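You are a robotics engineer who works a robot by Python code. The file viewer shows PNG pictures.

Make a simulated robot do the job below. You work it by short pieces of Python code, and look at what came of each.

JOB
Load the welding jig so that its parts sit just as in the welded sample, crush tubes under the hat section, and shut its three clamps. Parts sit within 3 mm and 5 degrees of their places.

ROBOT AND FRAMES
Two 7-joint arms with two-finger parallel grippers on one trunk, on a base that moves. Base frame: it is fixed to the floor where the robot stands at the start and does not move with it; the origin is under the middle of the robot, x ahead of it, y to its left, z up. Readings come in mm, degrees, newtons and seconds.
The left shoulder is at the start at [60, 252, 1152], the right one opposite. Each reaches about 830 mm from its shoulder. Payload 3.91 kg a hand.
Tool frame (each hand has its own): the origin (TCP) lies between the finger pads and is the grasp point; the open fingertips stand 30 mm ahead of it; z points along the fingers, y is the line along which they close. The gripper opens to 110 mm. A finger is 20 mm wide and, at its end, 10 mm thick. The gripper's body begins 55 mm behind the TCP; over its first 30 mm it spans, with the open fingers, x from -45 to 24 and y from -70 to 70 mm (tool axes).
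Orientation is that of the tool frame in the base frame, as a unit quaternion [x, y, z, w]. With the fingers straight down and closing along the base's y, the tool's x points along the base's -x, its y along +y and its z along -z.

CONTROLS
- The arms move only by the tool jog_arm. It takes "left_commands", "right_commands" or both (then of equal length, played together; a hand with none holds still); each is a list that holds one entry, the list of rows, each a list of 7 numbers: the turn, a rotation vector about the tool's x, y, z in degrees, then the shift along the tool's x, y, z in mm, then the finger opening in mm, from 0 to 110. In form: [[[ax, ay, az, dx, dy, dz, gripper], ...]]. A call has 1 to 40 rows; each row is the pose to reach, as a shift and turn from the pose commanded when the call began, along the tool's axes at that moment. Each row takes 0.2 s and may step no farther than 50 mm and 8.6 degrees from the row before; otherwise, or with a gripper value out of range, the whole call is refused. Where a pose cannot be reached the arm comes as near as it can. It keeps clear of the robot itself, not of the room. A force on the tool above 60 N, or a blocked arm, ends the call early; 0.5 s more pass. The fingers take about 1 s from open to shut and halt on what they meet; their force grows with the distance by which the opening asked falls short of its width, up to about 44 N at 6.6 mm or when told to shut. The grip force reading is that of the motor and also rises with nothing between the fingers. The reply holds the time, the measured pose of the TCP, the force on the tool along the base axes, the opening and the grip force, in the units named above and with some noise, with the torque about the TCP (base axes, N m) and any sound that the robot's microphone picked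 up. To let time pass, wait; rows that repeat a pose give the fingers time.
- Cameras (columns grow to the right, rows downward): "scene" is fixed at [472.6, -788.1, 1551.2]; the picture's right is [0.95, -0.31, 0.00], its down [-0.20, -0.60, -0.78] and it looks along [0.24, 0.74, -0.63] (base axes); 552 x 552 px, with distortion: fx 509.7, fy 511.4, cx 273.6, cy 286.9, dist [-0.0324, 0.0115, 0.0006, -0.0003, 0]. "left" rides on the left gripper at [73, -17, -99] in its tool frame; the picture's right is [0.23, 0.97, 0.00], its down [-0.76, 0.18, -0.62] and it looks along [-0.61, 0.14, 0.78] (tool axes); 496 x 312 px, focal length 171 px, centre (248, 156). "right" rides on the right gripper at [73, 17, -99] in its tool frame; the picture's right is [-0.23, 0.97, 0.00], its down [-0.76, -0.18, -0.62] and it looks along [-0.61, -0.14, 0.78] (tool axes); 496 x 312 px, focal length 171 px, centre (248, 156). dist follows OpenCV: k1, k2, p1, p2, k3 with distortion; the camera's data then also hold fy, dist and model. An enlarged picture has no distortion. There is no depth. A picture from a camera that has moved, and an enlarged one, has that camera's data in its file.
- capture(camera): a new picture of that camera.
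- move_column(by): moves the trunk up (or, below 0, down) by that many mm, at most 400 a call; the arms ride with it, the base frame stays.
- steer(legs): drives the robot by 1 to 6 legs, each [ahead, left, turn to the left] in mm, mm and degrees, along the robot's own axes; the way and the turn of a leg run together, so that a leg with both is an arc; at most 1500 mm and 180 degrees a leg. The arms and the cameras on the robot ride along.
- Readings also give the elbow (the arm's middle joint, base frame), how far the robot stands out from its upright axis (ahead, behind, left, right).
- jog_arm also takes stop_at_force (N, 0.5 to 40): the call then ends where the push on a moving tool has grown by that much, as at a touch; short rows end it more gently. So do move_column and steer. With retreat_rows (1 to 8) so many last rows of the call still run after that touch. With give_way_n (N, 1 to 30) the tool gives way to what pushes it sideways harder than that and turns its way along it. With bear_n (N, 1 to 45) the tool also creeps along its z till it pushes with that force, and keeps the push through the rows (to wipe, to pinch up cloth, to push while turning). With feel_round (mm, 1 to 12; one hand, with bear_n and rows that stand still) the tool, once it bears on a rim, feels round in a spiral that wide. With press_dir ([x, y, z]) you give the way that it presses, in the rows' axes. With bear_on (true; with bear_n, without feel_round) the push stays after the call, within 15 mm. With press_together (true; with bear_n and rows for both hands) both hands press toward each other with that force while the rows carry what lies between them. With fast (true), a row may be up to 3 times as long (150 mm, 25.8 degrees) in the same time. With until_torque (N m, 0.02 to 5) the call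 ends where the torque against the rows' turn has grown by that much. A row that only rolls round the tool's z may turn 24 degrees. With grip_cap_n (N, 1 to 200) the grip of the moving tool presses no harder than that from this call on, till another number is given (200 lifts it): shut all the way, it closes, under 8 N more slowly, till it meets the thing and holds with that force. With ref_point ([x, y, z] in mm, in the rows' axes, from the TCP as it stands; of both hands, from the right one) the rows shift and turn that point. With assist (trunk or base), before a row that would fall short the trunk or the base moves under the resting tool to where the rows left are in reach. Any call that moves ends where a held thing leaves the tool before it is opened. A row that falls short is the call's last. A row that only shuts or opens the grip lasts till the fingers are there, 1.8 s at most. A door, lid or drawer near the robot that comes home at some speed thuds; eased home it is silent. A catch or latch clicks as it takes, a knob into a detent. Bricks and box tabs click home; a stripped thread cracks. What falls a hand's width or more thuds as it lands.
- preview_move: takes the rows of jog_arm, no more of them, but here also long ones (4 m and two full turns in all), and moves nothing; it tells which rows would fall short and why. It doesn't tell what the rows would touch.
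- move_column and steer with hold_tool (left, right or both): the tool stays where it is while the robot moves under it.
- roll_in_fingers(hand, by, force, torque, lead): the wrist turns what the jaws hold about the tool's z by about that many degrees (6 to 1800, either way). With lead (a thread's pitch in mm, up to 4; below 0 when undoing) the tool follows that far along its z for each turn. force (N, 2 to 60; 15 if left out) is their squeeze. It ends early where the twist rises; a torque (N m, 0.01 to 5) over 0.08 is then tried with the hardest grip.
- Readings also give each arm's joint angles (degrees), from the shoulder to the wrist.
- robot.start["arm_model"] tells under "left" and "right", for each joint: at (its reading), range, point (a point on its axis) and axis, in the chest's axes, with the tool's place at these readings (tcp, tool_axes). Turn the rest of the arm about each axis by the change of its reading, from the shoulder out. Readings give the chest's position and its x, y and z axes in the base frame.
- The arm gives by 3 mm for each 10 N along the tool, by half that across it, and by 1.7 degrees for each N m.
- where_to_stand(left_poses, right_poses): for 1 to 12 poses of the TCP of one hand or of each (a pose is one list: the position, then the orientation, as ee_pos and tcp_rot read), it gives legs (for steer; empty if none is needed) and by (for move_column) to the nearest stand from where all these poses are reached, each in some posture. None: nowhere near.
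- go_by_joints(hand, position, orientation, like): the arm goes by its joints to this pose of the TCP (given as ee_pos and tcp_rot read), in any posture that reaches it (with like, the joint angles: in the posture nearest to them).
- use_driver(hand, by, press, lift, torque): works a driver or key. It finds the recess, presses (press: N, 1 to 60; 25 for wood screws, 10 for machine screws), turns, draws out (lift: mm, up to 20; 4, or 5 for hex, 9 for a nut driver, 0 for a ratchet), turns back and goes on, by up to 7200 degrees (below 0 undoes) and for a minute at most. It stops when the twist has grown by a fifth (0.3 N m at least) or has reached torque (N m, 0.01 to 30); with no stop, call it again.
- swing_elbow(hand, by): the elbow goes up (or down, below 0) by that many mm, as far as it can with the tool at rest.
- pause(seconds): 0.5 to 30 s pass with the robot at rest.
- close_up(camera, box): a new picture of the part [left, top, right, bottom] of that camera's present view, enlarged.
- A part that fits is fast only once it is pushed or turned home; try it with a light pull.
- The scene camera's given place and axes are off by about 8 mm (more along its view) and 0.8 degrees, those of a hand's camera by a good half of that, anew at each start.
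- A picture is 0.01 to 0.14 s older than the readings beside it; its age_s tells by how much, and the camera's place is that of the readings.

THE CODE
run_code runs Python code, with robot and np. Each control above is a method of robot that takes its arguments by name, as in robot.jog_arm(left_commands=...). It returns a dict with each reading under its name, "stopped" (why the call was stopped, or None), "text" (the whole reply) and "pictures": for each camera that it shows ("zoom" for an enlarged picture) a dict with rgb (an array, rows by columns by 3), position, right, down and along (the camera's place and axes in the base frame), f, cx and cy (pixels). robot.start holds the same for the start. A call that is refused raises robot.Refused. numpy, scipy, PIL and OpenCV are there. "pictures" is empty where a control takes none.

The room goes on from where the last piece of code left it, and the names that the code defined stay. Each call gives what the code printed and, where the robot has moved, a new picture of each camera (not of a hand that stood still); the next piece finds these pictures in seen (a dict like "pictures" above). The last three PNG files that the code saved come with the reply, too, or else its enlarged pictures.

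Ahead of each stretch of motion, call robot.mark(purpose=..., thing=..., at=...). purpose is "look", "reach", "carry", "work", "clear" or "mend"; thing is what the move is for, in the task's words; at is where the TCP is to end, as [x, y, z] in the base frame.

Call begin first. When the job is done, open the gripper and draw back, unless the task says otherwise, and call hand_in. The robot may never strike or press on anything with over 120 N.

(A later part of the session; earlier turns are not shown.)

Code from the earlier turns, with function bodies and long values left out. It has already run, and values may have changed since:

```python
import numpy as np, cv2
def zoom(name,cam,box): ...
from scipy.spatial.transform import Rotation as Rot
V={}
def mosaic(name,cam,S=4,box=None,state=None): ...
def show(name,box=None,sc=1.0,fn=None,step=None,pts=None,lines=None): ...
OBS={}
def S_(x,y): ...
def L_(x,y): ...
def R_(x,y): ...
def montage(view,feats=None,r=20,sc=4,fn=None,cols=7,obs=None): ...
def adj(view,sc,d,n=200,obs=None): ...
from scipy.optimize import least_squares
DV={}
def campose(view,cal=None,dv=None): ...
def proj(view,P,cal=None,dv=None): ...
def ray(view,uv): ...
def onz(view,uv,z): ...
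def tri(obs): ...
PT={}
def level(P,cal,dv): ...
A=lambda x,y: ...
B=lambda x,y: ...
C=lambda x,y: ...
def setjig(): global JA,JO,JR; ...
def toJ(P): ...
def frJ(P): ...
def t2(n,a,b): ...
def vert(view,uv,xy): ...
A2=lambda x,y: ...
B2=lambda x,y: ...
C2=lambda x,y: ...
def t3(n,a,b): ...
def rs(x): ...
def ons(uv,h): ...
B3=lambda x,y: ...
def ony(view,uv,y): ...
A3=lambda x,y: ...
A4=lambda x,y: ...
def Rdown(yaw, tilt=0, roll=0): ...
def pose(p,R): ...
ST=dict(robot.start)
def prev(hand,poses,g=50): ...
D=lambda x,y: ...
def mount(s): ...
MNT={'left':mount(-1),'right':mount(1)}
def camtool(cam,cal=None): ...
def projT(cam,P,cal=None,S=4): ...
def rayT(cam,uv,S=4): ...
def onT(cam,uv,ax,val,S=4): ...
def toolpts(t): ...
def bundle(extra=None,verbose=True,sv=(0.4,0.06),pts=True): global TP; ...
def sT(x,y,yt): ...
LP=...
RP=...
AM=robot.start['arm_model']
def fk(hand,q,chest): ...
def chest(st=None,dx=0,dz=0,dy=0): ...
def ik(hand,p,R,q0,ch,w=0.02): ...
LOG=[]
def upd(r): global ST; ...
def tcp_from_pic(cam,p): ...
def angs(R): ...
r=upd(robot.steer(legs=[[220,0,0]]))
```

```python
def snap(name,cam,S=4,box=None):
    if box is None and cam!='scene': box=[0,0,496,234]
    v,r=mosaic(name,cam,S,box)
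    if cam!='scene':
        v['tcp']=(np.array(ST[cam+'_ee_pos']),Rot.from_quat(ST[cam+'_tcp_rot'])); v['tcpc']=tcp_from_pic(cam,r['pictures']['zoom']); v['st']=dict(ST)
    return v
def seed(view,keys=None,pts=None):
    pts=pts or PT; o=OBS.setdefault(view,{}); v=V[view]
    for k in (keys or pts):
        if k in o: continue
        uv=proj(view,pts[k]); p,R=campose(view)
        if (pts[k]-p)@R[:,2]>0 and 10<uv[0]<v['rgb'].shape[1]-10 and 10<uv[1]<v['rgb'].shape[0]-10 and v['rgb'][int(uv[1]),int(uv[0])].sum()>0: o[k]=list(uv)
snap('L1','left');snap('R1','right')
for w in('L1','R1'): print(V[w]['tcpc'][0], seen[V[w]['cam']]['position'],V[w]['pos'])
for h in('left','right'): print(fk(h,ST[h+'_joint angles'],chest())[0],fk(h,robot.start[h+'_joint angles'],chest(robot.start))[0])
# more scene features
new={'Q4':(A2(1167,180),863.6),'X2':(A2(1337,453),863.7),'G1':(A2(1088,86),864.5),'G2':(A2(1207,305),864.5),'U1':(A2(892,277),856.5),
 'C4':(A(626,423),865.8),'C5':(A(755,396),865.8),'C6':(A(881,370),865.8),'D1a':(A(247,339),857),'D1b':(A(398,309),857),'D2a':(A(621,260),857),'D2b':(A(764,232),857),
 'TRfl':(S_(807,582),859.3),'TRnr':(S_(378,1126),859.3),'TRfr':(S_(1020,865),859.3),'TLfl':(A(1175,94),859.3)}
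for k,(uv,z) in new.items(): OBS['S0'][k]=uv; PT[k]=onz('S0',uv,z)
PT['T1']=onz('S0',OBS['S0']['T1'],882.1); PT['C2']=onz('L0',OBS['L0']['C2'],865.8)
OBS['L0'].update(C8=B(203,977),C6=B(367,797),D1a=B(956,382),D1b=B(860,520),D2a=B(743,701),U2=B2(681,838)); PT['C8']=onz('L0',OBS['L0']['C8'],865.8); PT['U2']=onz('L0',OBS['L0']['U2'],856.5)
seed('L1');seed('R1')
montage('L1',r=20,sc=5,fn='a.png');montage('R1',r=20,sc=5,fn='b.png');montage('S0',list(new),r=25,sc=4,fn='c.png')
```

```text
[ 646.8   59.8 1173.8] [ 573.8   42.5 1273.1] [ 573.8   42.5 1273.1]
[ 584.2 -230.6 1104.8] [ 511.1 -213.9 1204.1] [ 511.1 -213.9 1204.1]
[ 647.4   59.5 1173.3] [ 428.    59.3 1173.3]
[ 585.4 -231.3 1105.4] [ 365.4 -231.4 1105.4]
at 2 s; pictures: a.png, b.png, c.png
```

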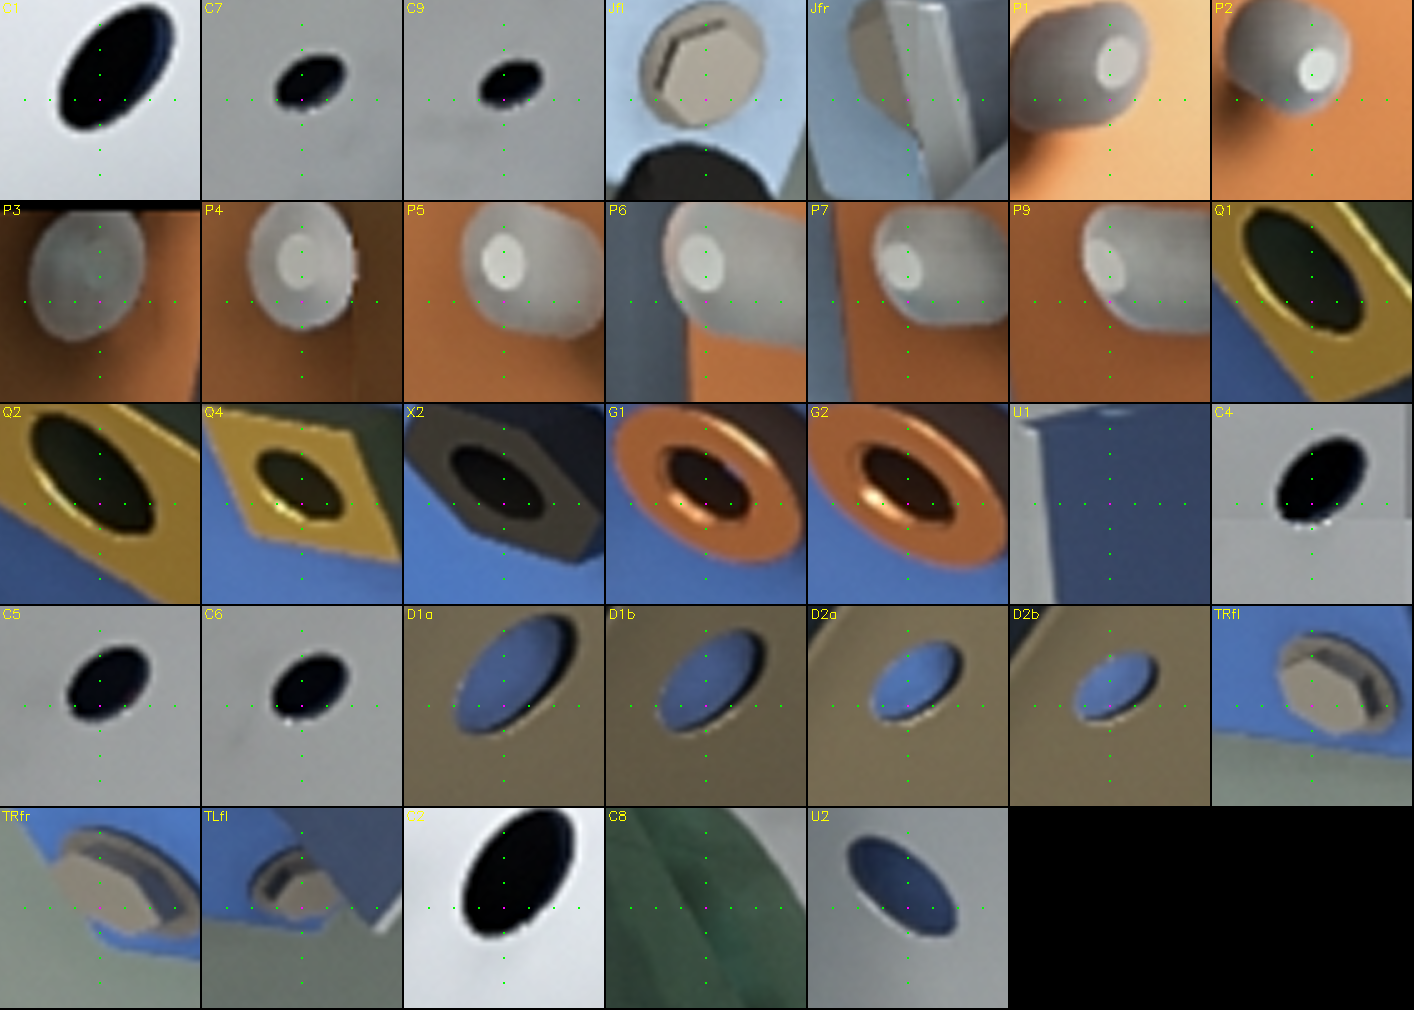

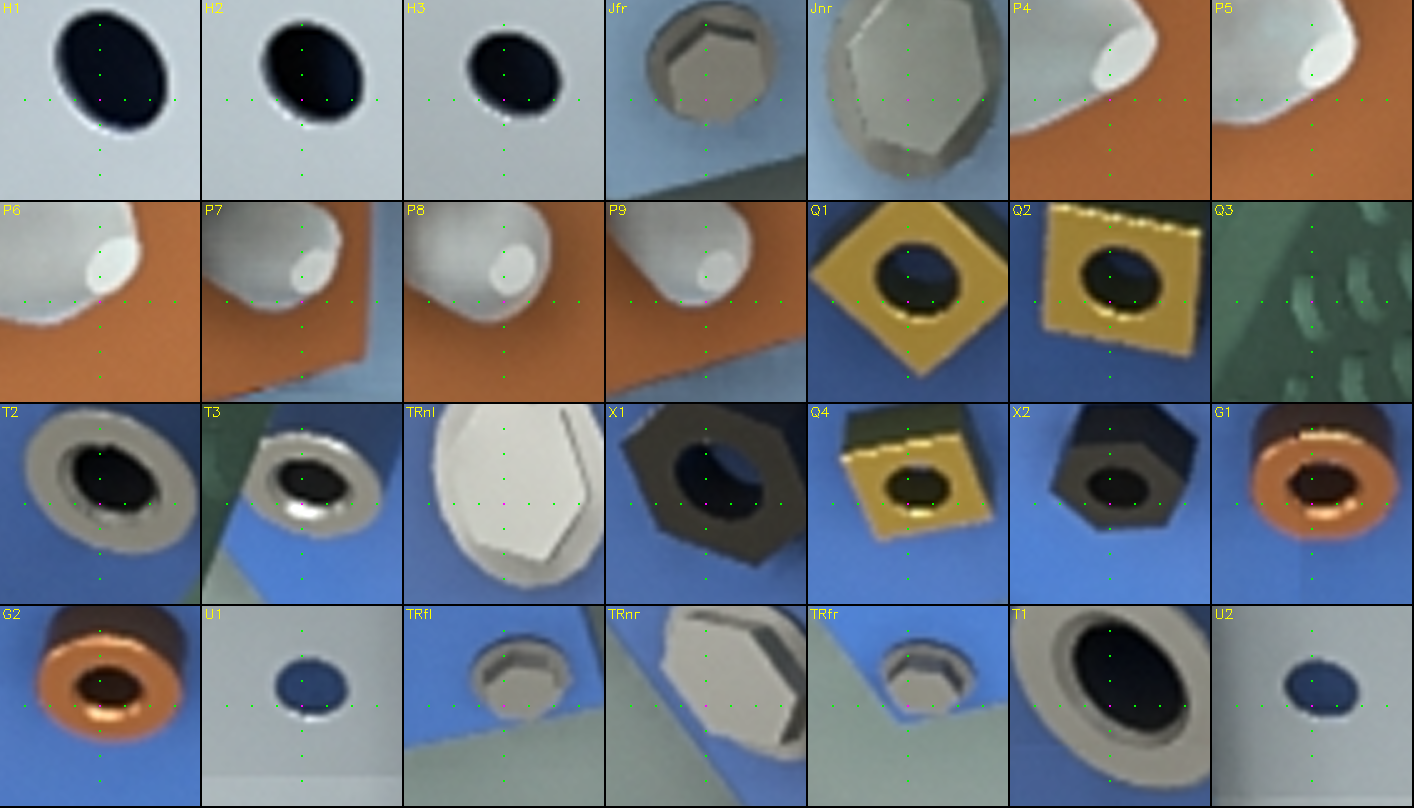

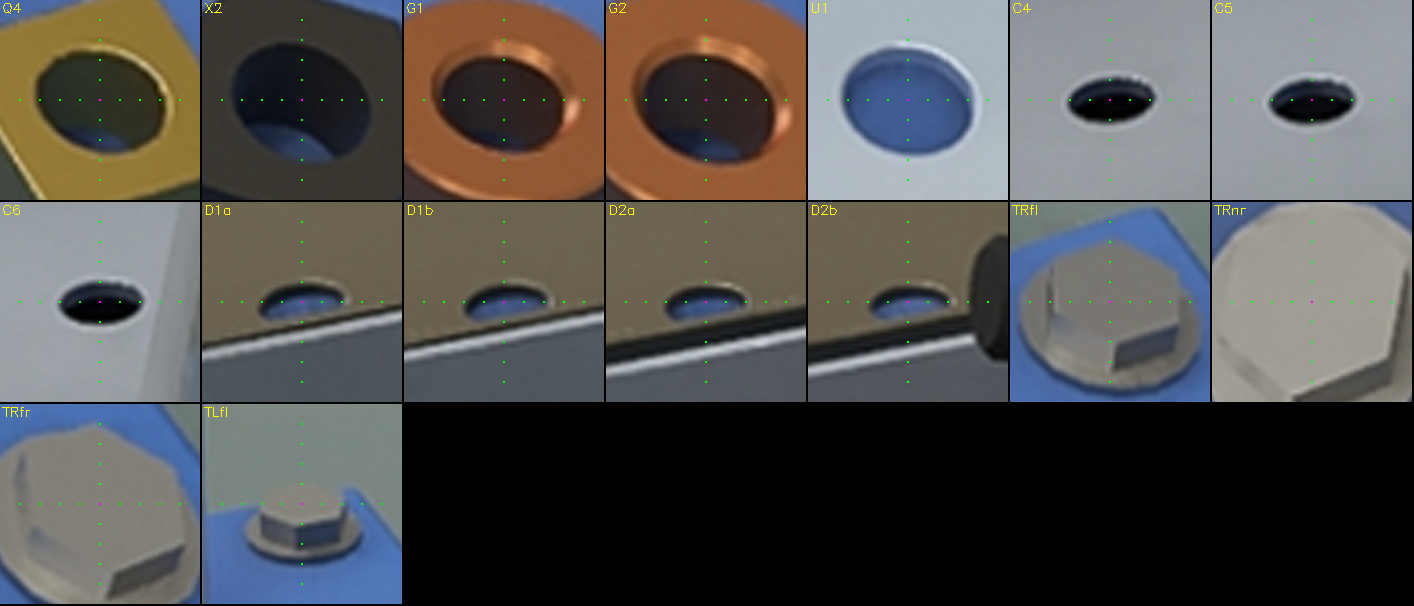

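```python
adj('L1',5,dict(C1=(116,68),C7=(310,83),C9=(511,85),Jfl=(710,74),Jfr=None,P1=(1118,63),P2=(1319,70),P3=None,P4=(298,261),P5=(504,262),P6=(701,263),P7=(901,267),P9=(1104,267),Q1=(1303,272),Q2=(92,475),Q4=(299,486),X2=(497,483),G1=(706,488),G2=(907,488),U1=None,C4=(1321,481),C5=(108,685),C6=(310,687),D1a=(516,675),D1b=(712,681),D2a=(916,682),D2b=(1117,686),TRfl=(1323,692),TRfr=None,TLfl=None,C2=(518,873),C8=None,U2=(902,887)))
adj('R1',5,dict(H1=(111,71),H2=(313,74),H3=(514,75),Jfr=(717,79),Jnr=(917,69),P4=(1123,60),P5=(1325,60),P6=(112,266),P7=(313,271),P8=(513,269),P9=(716,271),Q1=(918,279),Q2=(1121,281),Q3=None,T2=(112,482),T3=(312,485),TRnl=None,X1=(719,482),Q4=(918,487),X2=(1118,487),G1=(1323,487),G2=(109,689),U1=(312,687),TRfl=(523,692),TRnr=(727,684),TRfr=(922,694),T1=(1126,680),U2=(1322,689)))
adj('S0',4,dict(Q4=(101,101),X2=(302,103),G1=(505,96),G2=(712,101),U1=(908,101),C4=(1111,101),C5=(1312,102),C6=(101,303),D1a=(302,305),D1b=(506,305),D2a=(706,305),D2b=(910,305),TRfl=(1116,290),TRnr=None,TRfr=(104,497),TLfl=(304,502)))
def level(P,cal,dv):
    r=[]
    for g in (['Jnl','Jnr','Jfr','Jfl'],['TRnl','TLnr','TLnl','TRfl','TRfr','TLfl'],['P1','P2','P8','P9'],['H1','H2','H3'],['Q1','Q2','Q3','Q4'],['P3','P7'],['P4','P6'],['T1','T2','T3'],['G1','G2'],['X1','X2'],['U1','U2'],['D1a','D1b','D2a','D2b'],['C%d'%i for i in range(1,10)]):
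        z=np.array([P[k][2] for k in g if k in P]); r+=list((z-z.mean())/0.1)
    r+=list((dv['L0'][:3]-0*dv['R0'][:3])*0)
    return r
bundle(level,sv=(1.0,0.08)); setjig(); print(JO,JA)
for i in range(1,10): print(i,toJ(PT['P%d'%i]))
show('L1',[1150,0,1984,720],1.5,'a.png'); show('R1',[380,0,1250,800],1.4,'b.png'); show('L1',[500,480,1200,830],2,'c.png')
```

```text
cost 27.23855857256911 n 238 TP [ 23.4  44.9  24.7 -63.3  23.1  53.8 -73.3  -0.4  -0.3]
scene [7.87, -3.26, -8.87, -0.2, 0.1, -0.08] sd [1.31, 1.2, 2.41, 0.05, 0.05, 0.05]
left [3.44, -2.58, 8.82, -0.29, -0.11, -0.55] sd [0.15, 0.27, 0.37, 0.07, 0.06, 0.04]
right [-2.32, -2.6, 4.84, 0.22, 0.12, -0.05] sd [0.17, 0.28, 0.37, 0.08, 0.06, 0.04]
L0 [-0.43, -1.45, -0.07, 0.01, 0.04, 0.02]
R0 [0.7, -0.08, 0.17, 0.04, 0.06, 0.02]
L1 [0.16, -0.02, 0.36, -0.02, -0.03, 0.0]
R1 [-0.07, 1.02, -0.62, -0.01, -0.03, 0.01]
C1 [509.2 334.9 866.9] sd [0.8 1.5 1.4] {}
C2 [512.7 287.  866.9] sd [0.8 1.3 1.4] {}
C4 [610.7 318.1 866.9] sd [1.  1.4 1.4] {}
C5 [650.6 321.  866.9] sd [1.  1.5 1.4] {}
C6 [690.5 323.8 866.9] sd [1.1 1.5 1.4] {}
C7 [734.6 352.1 866.9] sd [1.3 1.6 1.4] {}
C9 [788.6 355.1 866.9] sd [1.4 1.6 1.4] {}
D1a [508.5 417.2 858.1] sd [0.9 1.8 1.4] {}
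D1b [556.3 420.6 858.1] sd [0.9 1.8 1.4] {}
D2a [628.6 429.2 858.1] sd [1.  1.8 1.4] {}
D2b [676.4 432.6 858.1] sd [1.2 1.9 1.4] {}
G1 [ 826.5 -284.6  865.5] sd [1.4 1.  1.4] {}
G2 [ 822.8 -361.7  865.4] sd [1.4 1.1 1.4] {}
H1 [ 544.2 -333.   885.7] sd [0.8 1.  1.3] {}
H2 [ 584.1 -335.9  885.7] sd [0.8 1.  1.3] {}
H3 [ 624.  -338.9  885.7] sd [0.9 1.  1.3] {}
Jfl [664.1 201.7 868.2] sd [1.  1.1 1.4] {}
Jfr [ 692.4 -187.5  868.2] sd [1.  0.7 1.4] {}
Jnl [494.7 189.6 868.2] sd [0.7 1.1 1.4] {}
Jnr [ 522.7 -199.7  868.2] sd [0.7 0.7 1.3] {}
P1 [544.6 138.  899.8] sd [0.7 0.9 1.2] {}
P2 [592.4 141.5 899.8] sd [0.8 0.9 1.3] {}
P3 [547.5  84.1 894.8] sd [0.7 0.8 1.3] {}
P4 [575.7  39.9 925.9] sd [0.8 0.7 1.2] {}
P5 [578.6  -0.1 915.8] sd [0.8 0.6 1.2] {}
P6 [581.5 -40.  925.9] sd [0.8 0.6 1.2] {}
P7 [609.7 -84.1 894.8] sd [0.8 0.6 1.3] {}
P8 [ 564.7 -141.5  899.8] sd [0.7 0.6 1.3] {}
P9 [ 612.6 -138.1  899.8] sd [0.8 0.6 1.2] {}
Q1 [ 669.4 -314.3  864.6] sd [1.  1.  1.4] {}
Q2 [ 685.9 -365.7  864.6] sd [1.1 1.1 1.4] {}
Q3 [ 706.9 -423.1  864.6] sd [1.1 1.2 1.4] {}
Q4 [ 832.3 -320.8  864.6] sd [1.4 1.  1.4] {}
T1 [ 539.1 -423.7  883. ] sd [0.8 1.2 1.3] {}
T2 [ 663.8 -424.9  883. ] sd [1.  1.2 1.3] {}
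T3 [ 775.7 -428.9  883. ] sd [1.3 1.3 1.3] {}
TLnl [451.8 451.5 860.3] sd [0.9 1.9 1.4] {}
TLnr [466.4 249.  860.3] sd [0.7 1.3 1.4] {}
TRfl [ 850.4 -237.3  860.3] sd [1.5 0.9 1.4] {}
TRfr [ 865.7 -450.   860.3] sd [1.6 1.4 1.4] {}
TRnl [ 503.1 -262.4  860.3] sd [0.7 0.8 1.4] {}
U1 [ 750.7 -322.3  857.4] sd [1.2 1.  1.4] {}
U2 [ 737.2 -368.5  857.4] sd [1.2 1.2 1.4] {}
X1 [ 623.1 -430.6  864.7] sd [0.9 1.2 1.4] {}
X2 [ 832.1 -411.8  864.7] sd [1.5 1.3 1.4] {}
[578.6  -0.    0. ] 4.12447728747452
1 [-24.  140.1 899.8]
2 [ 24.  140.1 899.8]
3 [-25.   86.1 894.8]
4 [ -0.   40.  925.9]
5 [  0.   -0.  915.8]
6 [ -0.  -40.  925.9]
7 [ 25.  -86.  894.8]
8 [ -24.  -140.1  899.8]
9 [  24.  -140.2  899.8]
at 2 s; pictures: a.png, b.png, c.png
```

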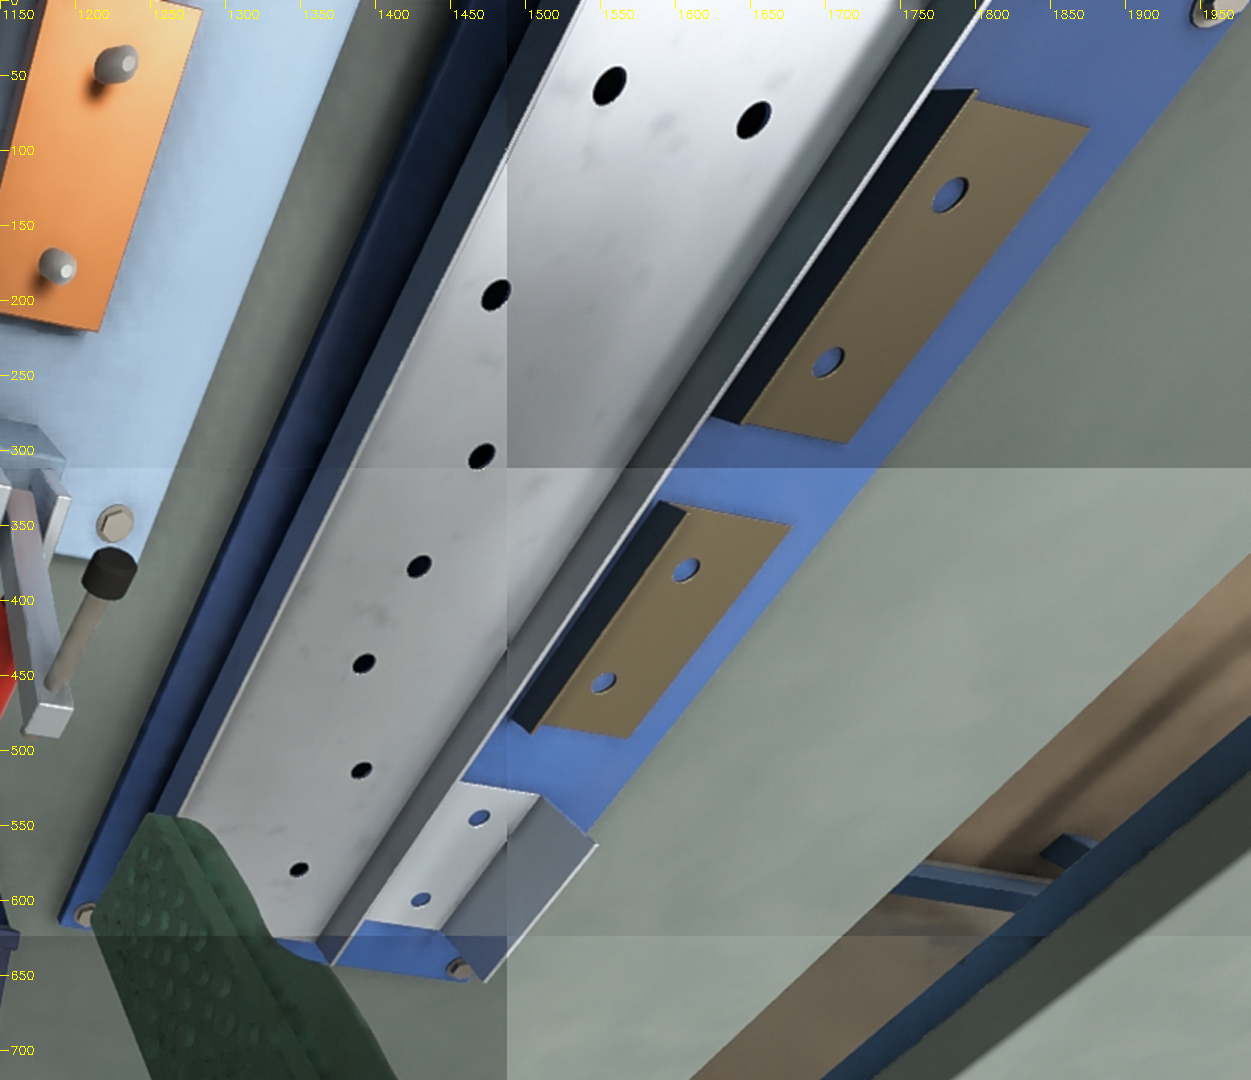

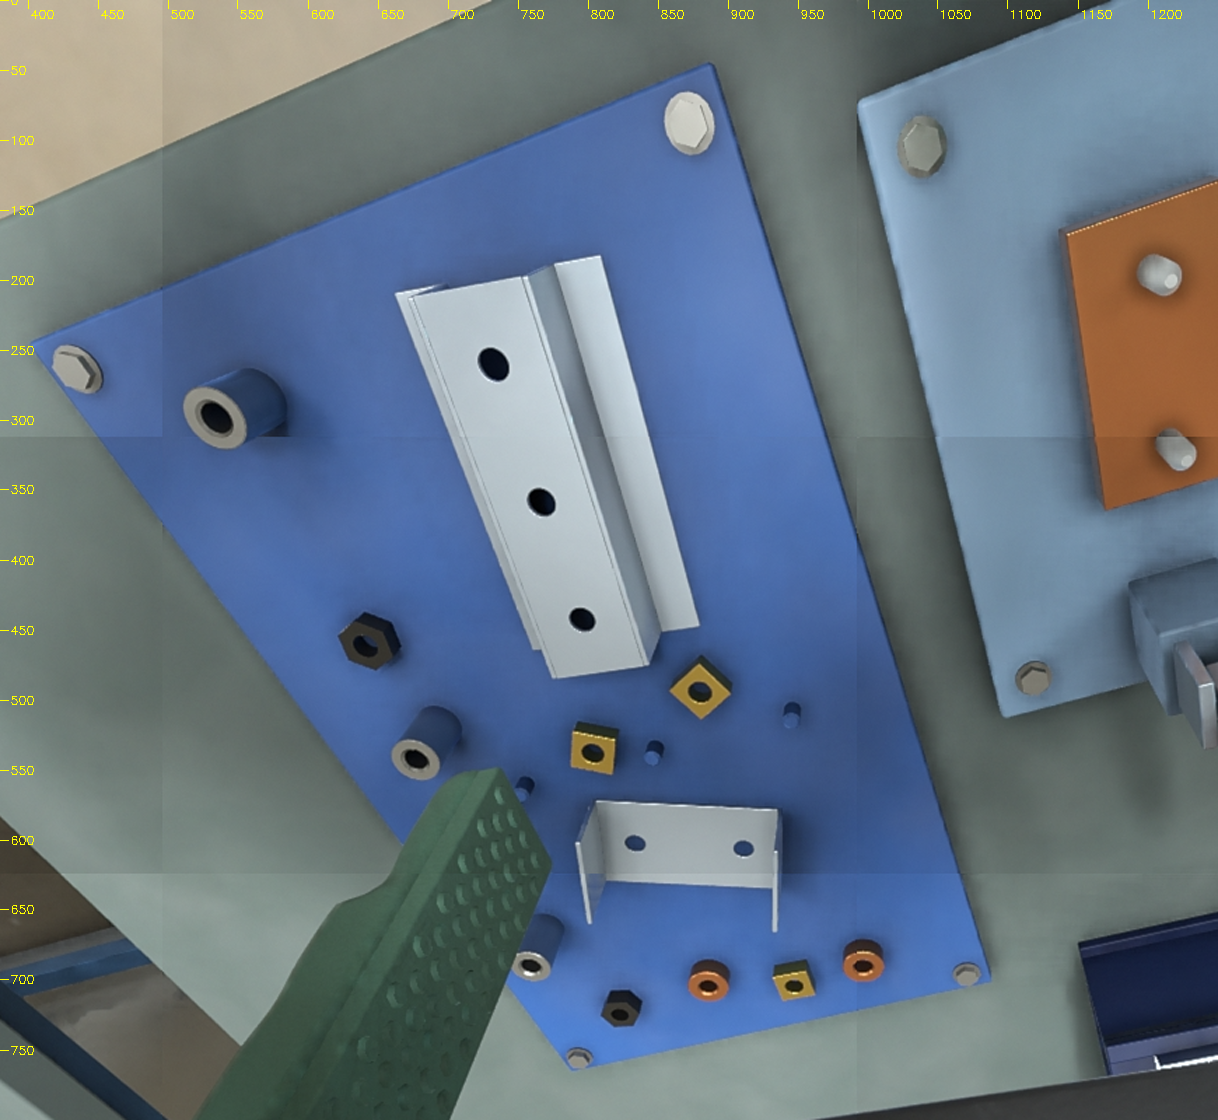

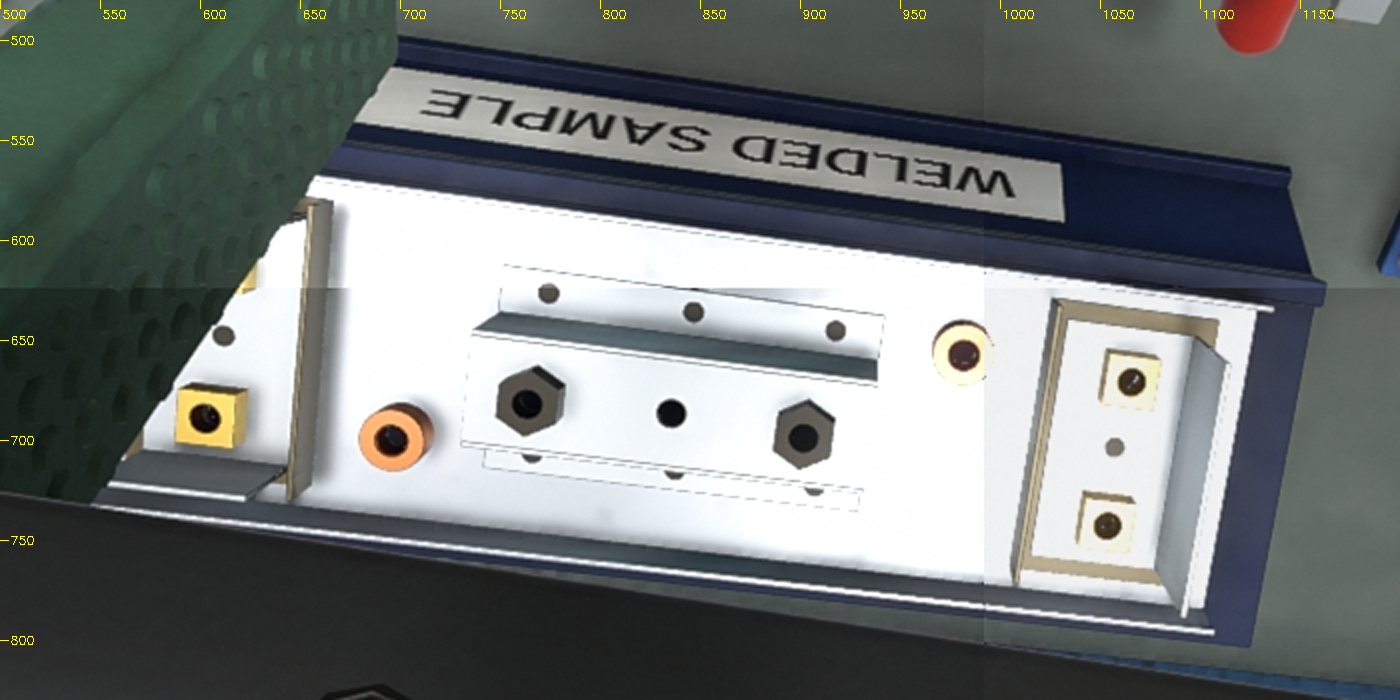

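```python
E=lambda x,y:[1150+x/1.5,y/1.5]
F_=lambda x,y:[380+x/1.4,y/1.4]
def tt(n,o,org=None):
    P=tri(o); print(n,toJ(P) if org is None else (P-[org[0],org[1],0])@JR,[np.round(proj(w,P)-uv,1).tolist() for w,uv in o]); return P
c=PT['C5']
tt('fl far-left',[('S0',A(1243,155)),('L0',B(374,1102)),('L1',E(331,965))],c)
tt('fl near-left',[('S0',A(115,376)),('L0',B(934,251))],c)
tt('fl near-right',[('S0',A(181,566)),('L0',B(521,181))],c)
tt('fl far-right',[('S0',A(1370,316)),('L0',B(102,1074))],c)
tt('bottom',[('S0',A(192,624)),('L0',B(494,149))],c)
for k in('C1','C2','C4','C6','C7','C9'): print(k,(PT[k]-c)@JR)
c=(PT['D1a']+PT['D1b'])/2
tt('lip n',[('S0',A(186,358)),('L0',B(941,322)),('L1',E(976,90))],c);tt('lip f',[('S0',A(482,299)),('L0',B(759,592)),('L1',E(742,424))],c)
tt('corner n',[('S0',A(162,311)),('L0',B(1097,326)),('L1',E(1090,127))],c);tt('corner f',[('S0',A(448,257)),('L0',B(906,589)),('L1',E(846,445))],c)
c=(PT['D2a']+PT['D2b'])/2
tt('lip2 n',[('S0',A(571,276)),('L0',B(718,667)),('L1',E(689,510))],c); print((onz('L1',E(532,734),871.8)-c)@JR,(onz('L1',E(792,526),858)-c)@JR,(onz('L1',E(628,740),858)-c)@JR)
for k,uv in dict(La=E(479,818),Lb=E(421,900)).items(): OBS['L1'][k]=uv; PT[k]=onz('L1',uv,857.4); print(k,PT[k],toJ(PT[k]))
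OBS['L1']['C3']=E(496,295); PT['C3']=onz('L1',E(496,295),866.9); PT['C8']=onz('L0',OBS['L0']['C8'],866.9)
c=(PT['La']+PT['Lb'])/2
tt('L top n',[('S0',A(908,80)),('L1',E(597,845))],c);tt('L top f',[('S0',A(1137,38)),('L1',E(485,982))],c);tt('L bot n',[('S0',A(917,190)),('L1',E(538,795))],c);tt('L bot f',[('S0',A(1142,148)),('L1',E(440,931))],c)
print((onz('L1',E(364,920),857.4)-c)@JR)
tt('block',[('S0',C(290,1007)),('L0',L_(550,252))]);tt('block',[('S0',C(333,1113)),('R1',F_(1066,236))]);tt('block',[('S0',C(610,1033)),('R1',F_(1107,510))]); tt('block',[('S0',C(296,404)),('L1',E(99,331))])
for n,a,b in(('U1',(811,157),(776,851)),('U2',(975,153),(775,932)),('U3',(1025,413),(590,923)),('U4',(847,417),(578,842))):
    print(n,tri([('S0',A2(*a)),('R1',F_(*b))]))
print('nut bottom',vert('S0',A2(756,513),onz('S0',A2(758,493),864.6)),vert('S0',A2(563,822),onz('S0',A2(563,801),864.7)))
```

```text
fl far-left [179.5  53.8 884.4] [[-0.3, 0.7], [0.1, 0.3], [0.0, 0.1]]
fl near-left [-179.5   54.7  884.8] [[0.3, -0.3], [0.0, -0.3]]
fl near-right [-179.6  -54.1  884.9] [[0.2, -0.2], [0.0, -0.2]]
fl far-right [179.6 -54.3 884.7] [[0.1, -0.3], [-0.0, -0.1]]
bottom [-179.8  -54.4  865.5] [[0.5, -0.4], [0.0, -0.5]]
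C1 [-140.    24.1    0. ]
C2 [-140.   -23.9    0. ]
C4 [-40.  -0.   0.]
C6 [40. -0.  0.]
C7 [86. 25.  0.]
C9 [140.1  24.1   0. ]
lip n [-45.6 -26.9 871.6] [[0.1, 0.1], [-0.1, 0.0], [0.4, -0.1]]
lip f [ 45.7 -26.8 871.8] [[-0.9, 0.4], [-0.1, 0.2], [-0.2, 0.6]]
corner n [-45.9  27.5 858. ] [[-0.5, 0.6], [-0.1, 0.5], [0.3, 0.0]]
corner f [ 46.3  29.9 856.4] [[0.3, 0.1], [-0.4, -0.2], [1.1, -0.0]]
lip2 n [-46.1 -27.7 872.2] [[-1.1, 0.5], [-0.2, 0.1], [-0.1, 0.8]]
[ 45.6 -26.9  13.7] [-45.8  27.6  -0.1] [46.4 28.4 -0.1]
La [747.4 426.7 857.4] [199.  413.5 857.4]
Lb [795.4 430.4 857.4] [247.2 413.7 857.4]
L top n [-39.8  20.8 897.6] [[-0.1, 0.0], [-0.0, 0.1]]
L top f [ 39.5  21.3 897.1] [[-0.1, 0.1], [-0.0, 0.1]]
L bot n [-40.6  17.1 859.3] [[-0.2, 0.1], [-0.1, 0.2]]
L bot f [ 40.1  20.6 856.9] [[0.7, -0.7], [0.1, -0.6]]
[ 40.4 -20.8   0. ]
block [ -39.5 -114.7  872.8] [[-1.0, 0.8], [0.1, 0.7]]
block [ -39.6 -162.1  877.6] [[0.6, -0.2], [-0.1, -0.5]]
block [  40.1 -161.3  876.3] [[0.3, -0.2], [-0.1, -0.2]]
block [ 39.8 162.2 876.6] [[-0.8, 0.1], [-0.3, 0.7]]
U1 [ 734.1 -300.5  887.8]
U2 [ 776.  -312.9  888.2]
U3 [ 753.7 -390.   887.2]
U4 [ 711.6 -377.5  887.4]
nut bottom [ 689.7 -376.8  856. ] [ 617.  -438.2  855.4]
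at 2 s; pictures: none, as the robot has not moved
```

```python
from scipy import ndimage as ndi
CMD={'left':np.array([647.5,60,1173.4,0.15,0,0,110.]),'right':np.array([585,-230.6,1105.8,0.15,0,0,110.])}
def RS(s): return Rdown(s[3],s[4],s[5])
def W(p,yaw,g,tilt=0,roll=0,r=25,v=None): return dict(s=np.array([*p,yaw,tilt,roll,g],float),r=r,v=v)
def plan(hand,wps,v=200,w=38,acc=2.2):
    S=[CMD[hand].copy()]+[a['s'] for a in wps]; vs=[a['v'] or v for a in wps]
    dense=[S[0]]; vl=[]
    def line(a,b,vv):
        for t in np.linspace(0,1,60)[1:]: dense.append(a+(b-a)*t); vl.append(vv)
    for i in range(1,len(S)):
        if i<len(S)-1 and wps[i-1]['r']>0:
            l0=np.linalg.norm((S[i]-S[i-1])[:3])+1e-9; l1=np.linalg.norm((S[i+1]-S[i])[:3])+1e-9; r=wps[i-1]['r']
            a=S[i]+(S[i-1]-S[i])*min(.5,r/l0); b=S[i]+(S[i+1]-S[i])*min(.5,r/l1)
            line(dense[-1],a,vs[i-1])
            for t in np.linspace(0,1,40)[1:]: dense.append((1-t)**2*a+2*t*(1-t)*S[i]+t*t*b); vl.append(min(0.75*v,(1-t)*vs[i-1]+t*vs[i]))
        else: line(dense[-1],S[i],vs[i-1])
    Dn=np.array(dense); d=np.diff(Dn,axis=0); dp=np.linalg.norm(d[:,:3],axis=1); da=np.linalg.norm(d[:,3:6],axis=1)
    ds=np.maximum.reduce([dp/v,da/w,np.abs(d[:,6])/100])+1e-9
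    u=np.minimum(1,ds/np.maximum(dp/np.array(vl),1e-9)); u=np.concatenate([[0],np.minimum(u[:-1],u[1:]),[0]])
    for i in range(1,len(u)): u[i]=min(u[i],np.sqrt(u[i-1]**2+2*acc*ds[i-1]))
    for i in range(len(u)-2,-1,-1): u[i]=min(u[i],np.sqrt(u[i+1]**2+2*acc*ds[i]))
    T=np.concatenate([[0],np.cumsum(2*ds/(u[:-1]+u[1:]))]); n=max(1,int(np.ceil(T[-1]/0.2)))
    tt_=np.linspace(0,T[-1],n+1)[1:]
    return np.array([np.interp(tt_,T,Dn[:,j]) for j in range(7)]).T
def torows(hand,states):
    s0=CMD[hand]; R0=RS(s0)
    return [[*map(float,np.degrees((R0.inv()*RS(s)).as_rotvec())),*map(float,R0.inv().apply(s[:3]-s0[:3])),float(np.clip(s[6],0,110))] for s in states]
def rep(r,hands):
    print('t',r.get('time_s'),'stopped:',r['stopped'],{k:v for k,v in r.items() if k not in robot.start and k!='text'})
    for h in hands:
        print(' ',h,'cmd',CMD[h],'| pos',r[h+'_ee_pos'],angs(Rot.from_quat(r[h+'_tcp_rot'])),'F',r[h+'_contact_force'],'T',r[h+'_ft_torque'],'open',r[h+'_opening'],r[h+'_finger_force'],'\n     q',r[h+'_joint angles'],'el',r[h+'_elbow'],'chest',r['chest position'])
def run(paths,check=True,**kw):
    n=max(len(p) for p in paths.values())
    paths={h:np.vstack([p]+[p[-1:]]*(n-len(p))) for h,p in paths.items()}
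    for i in range(0,n,40):
        a={h+'_commands':[torows(h,p[i:i+40])] for h,p in paths.items()}
        if check:
            t=robot.preview_move(**a)['text']
            if 'every row is in reach' not in t: raise RuntimeError(t)
        r=upd(robot.jog_arm(**a,**kw))
        for h,p in paths.items(): CMD[h]=p[i:i+40][-1].copy()
        rep(r,paths)
        if r['stopped']:
            print(r['text'])
            if 'stop_at_force' not in kw: raise RuntimeError('stopped')
            break
    return r
def go(hand,wps,v=200,check=True,**kw): return run({hand:plan(hand,wps,v)},check,**kw)
def grip(hand,g,**kw):
    s=CMD[hand].copy(); s[6]=g; return run({hand:np.array([s])},False,**kw)
def mark(purpose,thing,at): robot.mark(purpose=purpose,thing=thing,at=[float(a) for a in at[:3]])
UP=np.array([0,0,1.])
gC=PT['C5']+JR@[0,54.3,0]; gC[2]=898.6
mark('reach','base channel',gC)
go('left',[W(gC+UP*110,JA,20,r=50),W(gC+UP*36,JA,20)]);
```

```text
t 5.5 stopped: None {"left joints allow a turn about the tool's z of": [40.0, -300.0]}
  left cmd [646.7 375.1 934.6   4.1   0.    0.   20. ] | pos [647.9, 377.1, 934.3] [4.  0.4 0.2] F [-0.3, 0.3, -0.5] T [0.03, -0.02, -0.03] open 19.0 0.0 
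     q [113.1, 73.3, -92.5, 116.1, -92.2, 86.2, -133.3] el [403.1, 565.1, 1146.1] chest [260.9, 0.3, 1161.4]
at 5 s; pictures: scene, left
```

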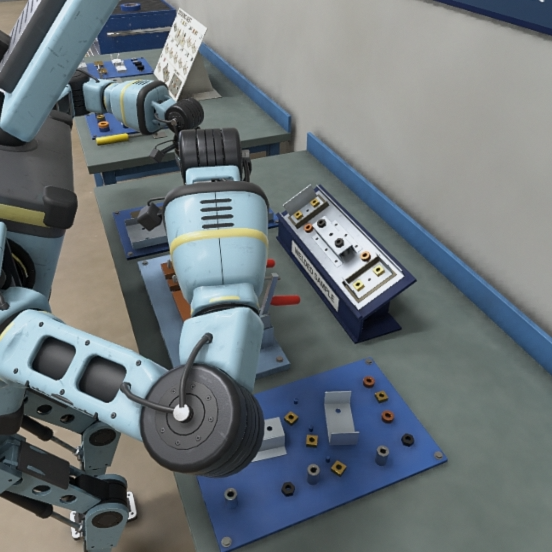

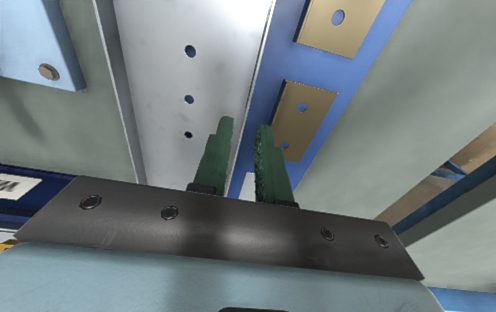

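```python
RAD={'C':4.5,'D':4.6,'L':4.6,'U':4.6,'H':4.6,'Q':4.7,'X':4.7,'T':9.0,'G':10.1,'P':1.6}
def grads(view):
    v=V[view]
    if 'g' not in v:
        im=np.sqrt(v['rgb'].astype(np.float32)+10)*16; im=cv2.GaussianBlur(im,(0,0),1.0)
        for o in V.values(): o.pop('g',None)
        v['g']=(cv2.Sobel(im,cv2.CV_32F,1,0)/8,cv2.Sobel(im,cv2.CV_32F,0,1)/8)
    return v['g']
def escore(view,uv,nrm):
    gx,gy=grads(view); sh=uv.shape[:-1]
    mx=(uv[...,0]-.5).astype(np.float32).reshape(-1,sh[-1]); my=(uv[...,1]-.5).astype(np.float32).reshape(-1,sh[-1])
    a=cv2.remap(gx,mx,my,cv2.INTER_CUBIC).reshape(*sh,3); b=cv2.remap(gy,mx,my,cv2.INTER_CUBIC).reshape(*sh,3)
    gn=np.linalg.norm(a*nrm[...,0:1]+b*nrm[...,1:2],axis=-1); gt=np.linalg.norm(-a*nrm[...,1:2]+b*nrm[...,0:1],axis=-1)
    return np.log1p(np.maximum(gn-gt,0)).mean(-1)
def circ(P,r,n=72,R=np.eye(3)):
    a=np.arange(n)*2*np.pi/n; return np.asarray(P)+r*np.stack([np.cos(a),np.sin(a),0*a],1)@R.T
def findshape(view,uv,nrm,Rr):
    best=np.zeros(2)
    for rr,st in((Rr,1.0),(1.2,0.1)):
        g=np.arange(-rr,rr+1e-6,st); o=best+np.stack(np.meshgrid(g,g),-1).reshape(-1,2)
        s=escore(view,uv[None]+o[:,None],nrm[None]); best=o[s.argmax()]
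    return best,float(s.max())
def findc(view,P,r,Rr=20):
    uv=proj(view,circ(P,r)); t=np.roll(uv,-1,0)-np.roll(uv,1,0); t/=np.linalg.norm(t,axis=1)[:,None]; nrm=np.stack([t[:,1],-t[:,0]],1)
    o,s=findshape(view,uv,nrm,Rr); c=proj(view,P); b=(o,s,1)
    for k in(.94,.96,.98,1.02,1.04,1.06):
        o2,s2=findshape(view,c+(uv-c)*k+o,nrm,2)
        if s2>b[1]: b=(o+o2,s2,k)
    return c+b[0],b[1],b[2]*r
def tcpvis(view):
    cam=V[view]['cam']; p,R=campose(view); pc,Rc=camtool(cam); Rt=R@Rc.T
    return p-Rt@pc,Rot.from_matrix(Rt)
def pnp(view,sr=0.12,obs=None,pts=None):
    o=obs or OBS[view]; pts=pts or PT; ks=[k for k in o if k in pts]; P=np.array([pts[k] for k in ks]); uv=np.array([o[k] for k in ks])
    f=lambda x:np.concatenate([((proj(view,P,None,{view:x})-uv)/0.6).ravel(),x/[1.5,1.5,1.5,sr,sr,sr]])
    s=least_squares(f,np.zeros(6),loss='soft_l1',f_scale=2); DV[view]=s.x
    return {k:np.round(e,1).tolist() for k,e in zip(ks,proj(view,P)-uv)}
def inview(view,P,m=25):
    v=V[view]; uv=proj(view,P); p,R=campose(view)
    return (P-p)@R[:,2]>0 and m<uv[0]<v['rgb'].shape[1]-m and m<uv[1]<v['rgb'].shape[0]-m and v['rgb'][int(uv[1]),int(uv[0])].sum()>0
def locate(view,keys,Rr=22,thr=1.5,mon=True):
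    o=OBS[view]={}; info={}
    for k in keys:
        if not inview(view,PT[k]): continue
        uv,s,r=findc(view,PT[k],RAD[k[0]],Rr); info[k]=(round(s,1),round(r,2))
        if s>thr: o[k]=list(uv)
    print(info); print(pnp(view)); report(view)
    if mon: montage(view,r=33,sc=3,fn='mon.png')
def report(view):
    p,R=tcpvis(view); v=V[view]
    print('vis',p,np.round(angs(R),2).tolist(),'| cam',v['tcpc'][0],np.round(angs(v['tcpc'][1]),2).tolist(),'| read',v['tcp'][0],'| fk',fk(v['cam'],v['st'][v['cam']+'_joint angles'],chest(v['st']))[0],'| cmd',CMD[v['cam']])
def adopt(view,ka=1.0):
    h=V[view]['cam']; p,R=tcpvis(view); a=angs(R); CMD[h][:3]=p; CMD[h][3:6]+=ka*((a-CMD[h][3:6]+180)%360-180)
snap('L2','left'); locate('L2',['C3','C4','C5','C6','D1b','D2a','D2b'])
show('L2',[300,0,1700,900],1,'a.png',lines=[proj('L2',[PT['C5']+JR@[x,54.3,17.9] for x in(-60,100)])])
```

```text
{'C4': (3.8, 4.5), 'C5': (3.8, 4.5), 'C6': (3.9, 4.41), 'D1b': (3.2, 4.78), 'D2a': (2.9, 4.69), 'D2b': (2.9, 4.6)}
{'C4': [0.4, -0.1], 'C5': [0.3, 0.3], 'C6': [0.3, 0.2], 'D1b': [0.2, -0.7], 'D2a': [-1.0, 0.2], 'D2b': [-0.9, 0.2]}
vis [646.6 374.9 934.2] [3.99, 0.37, 0.18] | cam [647.5 375.5 936.2] [3.96, 0.33, 0.16] | read [647.9 377.1 934.3] | fk [646.5 375.7 935. ] | cmd [646.7 375.1 934.6   4.1   0.    0.   20. ]
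at 5 s; pictures: mon.png, a.png
```

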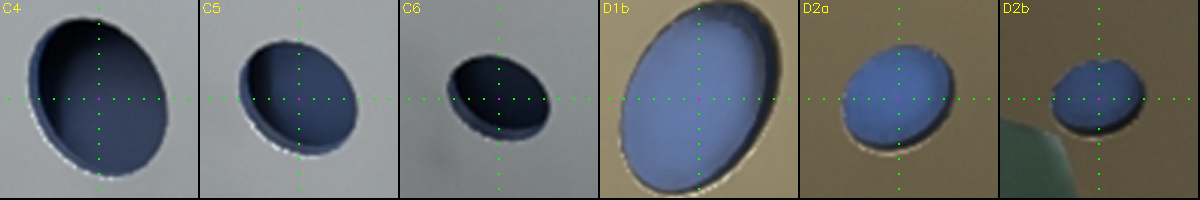

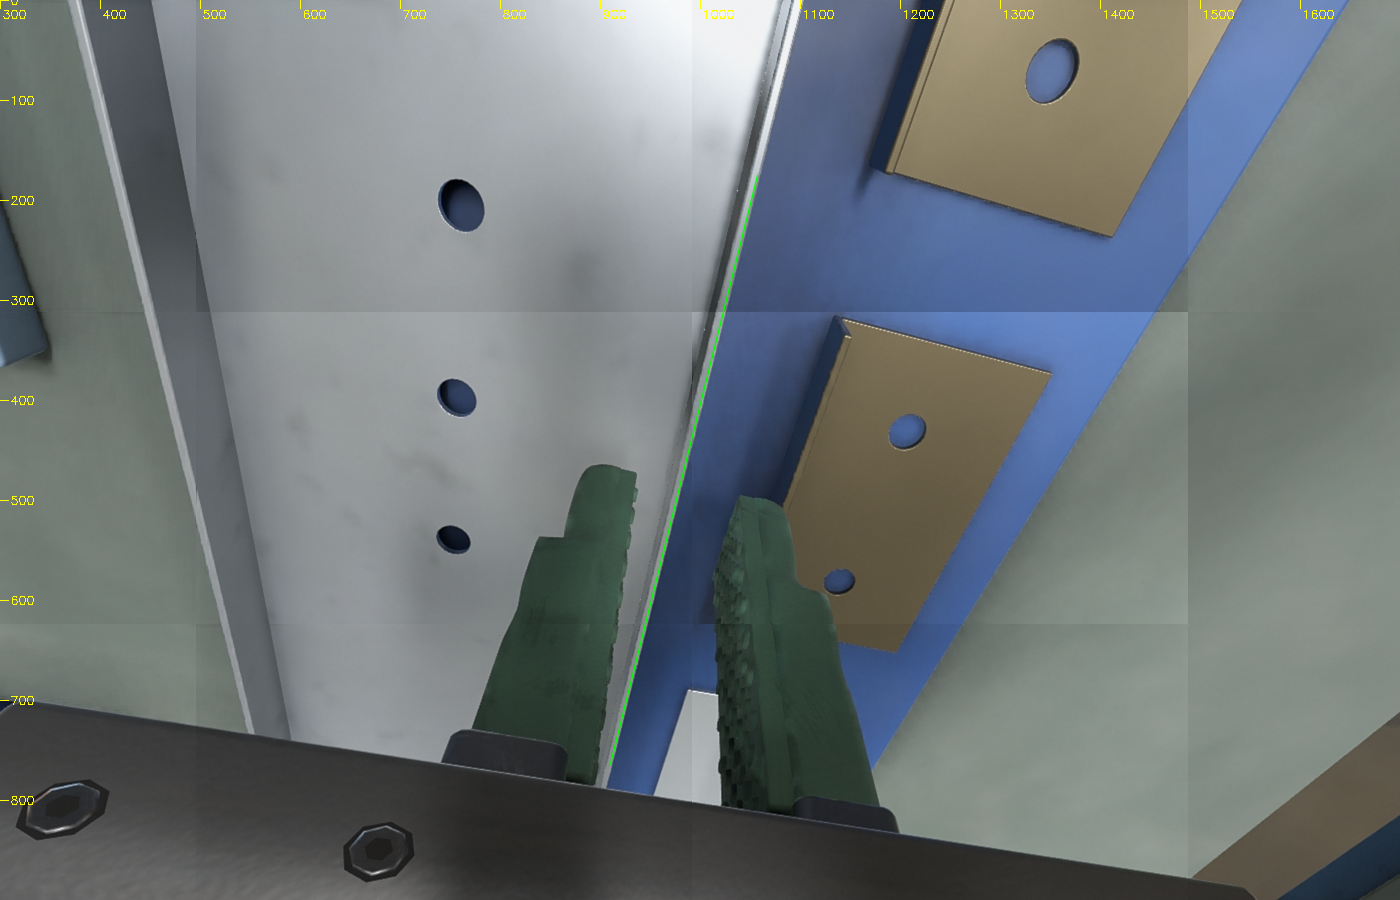

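```python
adopt('L2')
gC=PT['C5']+JR@[0,54.15,0]; gC[2]=898.2
mark('reach','base channel',gC)
go('left',[W(gC,JA,14)],v=90)
grip('left',0)
snap('L3','left'); locate('L3',['C3','C4','C5','C6','D1b','D2a','D2b'])
```

```text
t 7.0 stopped: None {"left joints allow a turn about the tool's z of": [40.0, -300.0]}
  left cmd [646.7 375.  898.2   4.1   0.    0.   14. ] | pos [647.5, 375.7, 899.5] [ 4.2 -0.5 -0.1] F [-0.1, 0.2, -0.3] T [0.01, 0.04, 0.0] open 12.8 0.1 
     q [112.2, 72.8, -97.5, 115.8, -95.8, 80.7, -132.2] el [403.7, 560.9, 1142.4] chest [262.6, 0.3, 1159.8]
t 7.6 stopped: None {'left_mean force': [-0.2, -0.43, -0.21], 'right_mean force': [0.21, -0.07, -0.07], "left joints allow a turn about the tool's z of": [40.0, -300.0]}
  left cmd [646.7 375.  898.2   4.1   0.    0.    0. ] | pos [647.4, 375.7, 899.5] [ 4.1 -0.5 -0.1] F [-0.5, -0.3, -0.5] T [-0.04, 0.0, -0.06] open 1.7 44.1 
     q [112.2, 72.8, -97.5, 115.8, -95.8, 80.7, -132.3] el [403.7, 560.9, 1142.4] chest [262.5, 0.3, 1159.8]
{'C4': (3.8, 4.5), 'C5': (3.8, 4.5), 'C6': (3.9, 4.41), 'D1b': (3.2, 4.78), 'D2a': (2.9, 4.6), 'D2b': (2.8, 4.51)}
{'C4': [0.4, 0.1], 'C5': [0.4, 0.3], 'C6': [0.1, 0.1], 'D1b': [0.3, -0.9], 'D2a': [-1.1, 0.3], 'D2b': [-1.2, 0.2]}
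vis [647.  374.5 898.8] [4.25, -0.38, -0.07] | cam [648.4 374.9 900.1] [4.18, -0.47, -0.07] | read [647.4 375.7 899.5] | fk [647.8 375.5 898.9] | cmd [646.7 375.  898.2   4.1   0.    0.    0. ]
at 8 s; pictures: scene, left, mon.png
```

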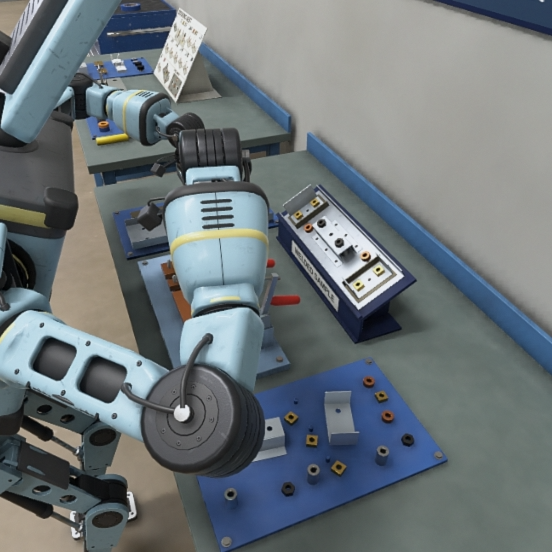

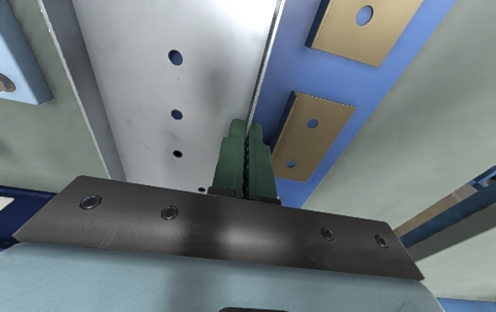

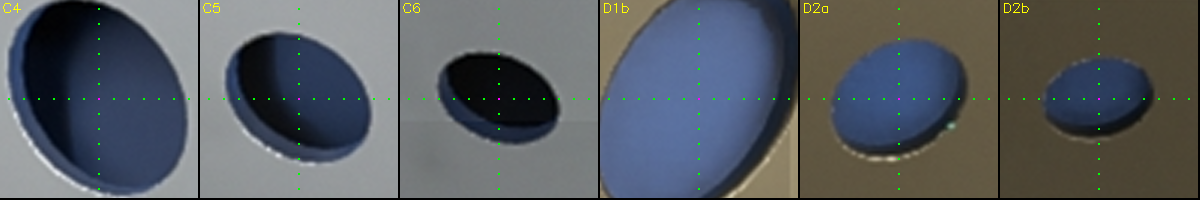

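```python
adopt('L3')
pL3,RL3=tcpvis('L3')
mark('carry','base channel',frJ([-54.2,0,909]))
go('left',[W(gC+UP*70+[-6,-3,0],JA,0)],v=100)
snap('L4','left')
show('L4',[0,0,1700,900],0.8,'a.png')
```

```text
t 9.3 stopped: None {"left joints allow a turn about the tool's z of": [40.0, -300.0]}
  left cmd [640.7 372.  968.2   4.1   0.    0.    0. ] | pos [643.1, 373.5, 966.5] [ 4.2 -0.1 -0.7] F [0.7, 0.0, -8.1] T [0.42, 0.02, -0.02] open 1.7 44.1 
     q [117.8, 74.0, -91.6, 118.3, -89.6, 90.7, -131.6] el [398.5, 562.3, 1155.9] chest [263.0, 0.5, 1159.8]
at 9 s; pictures: scene, left, a.png
```

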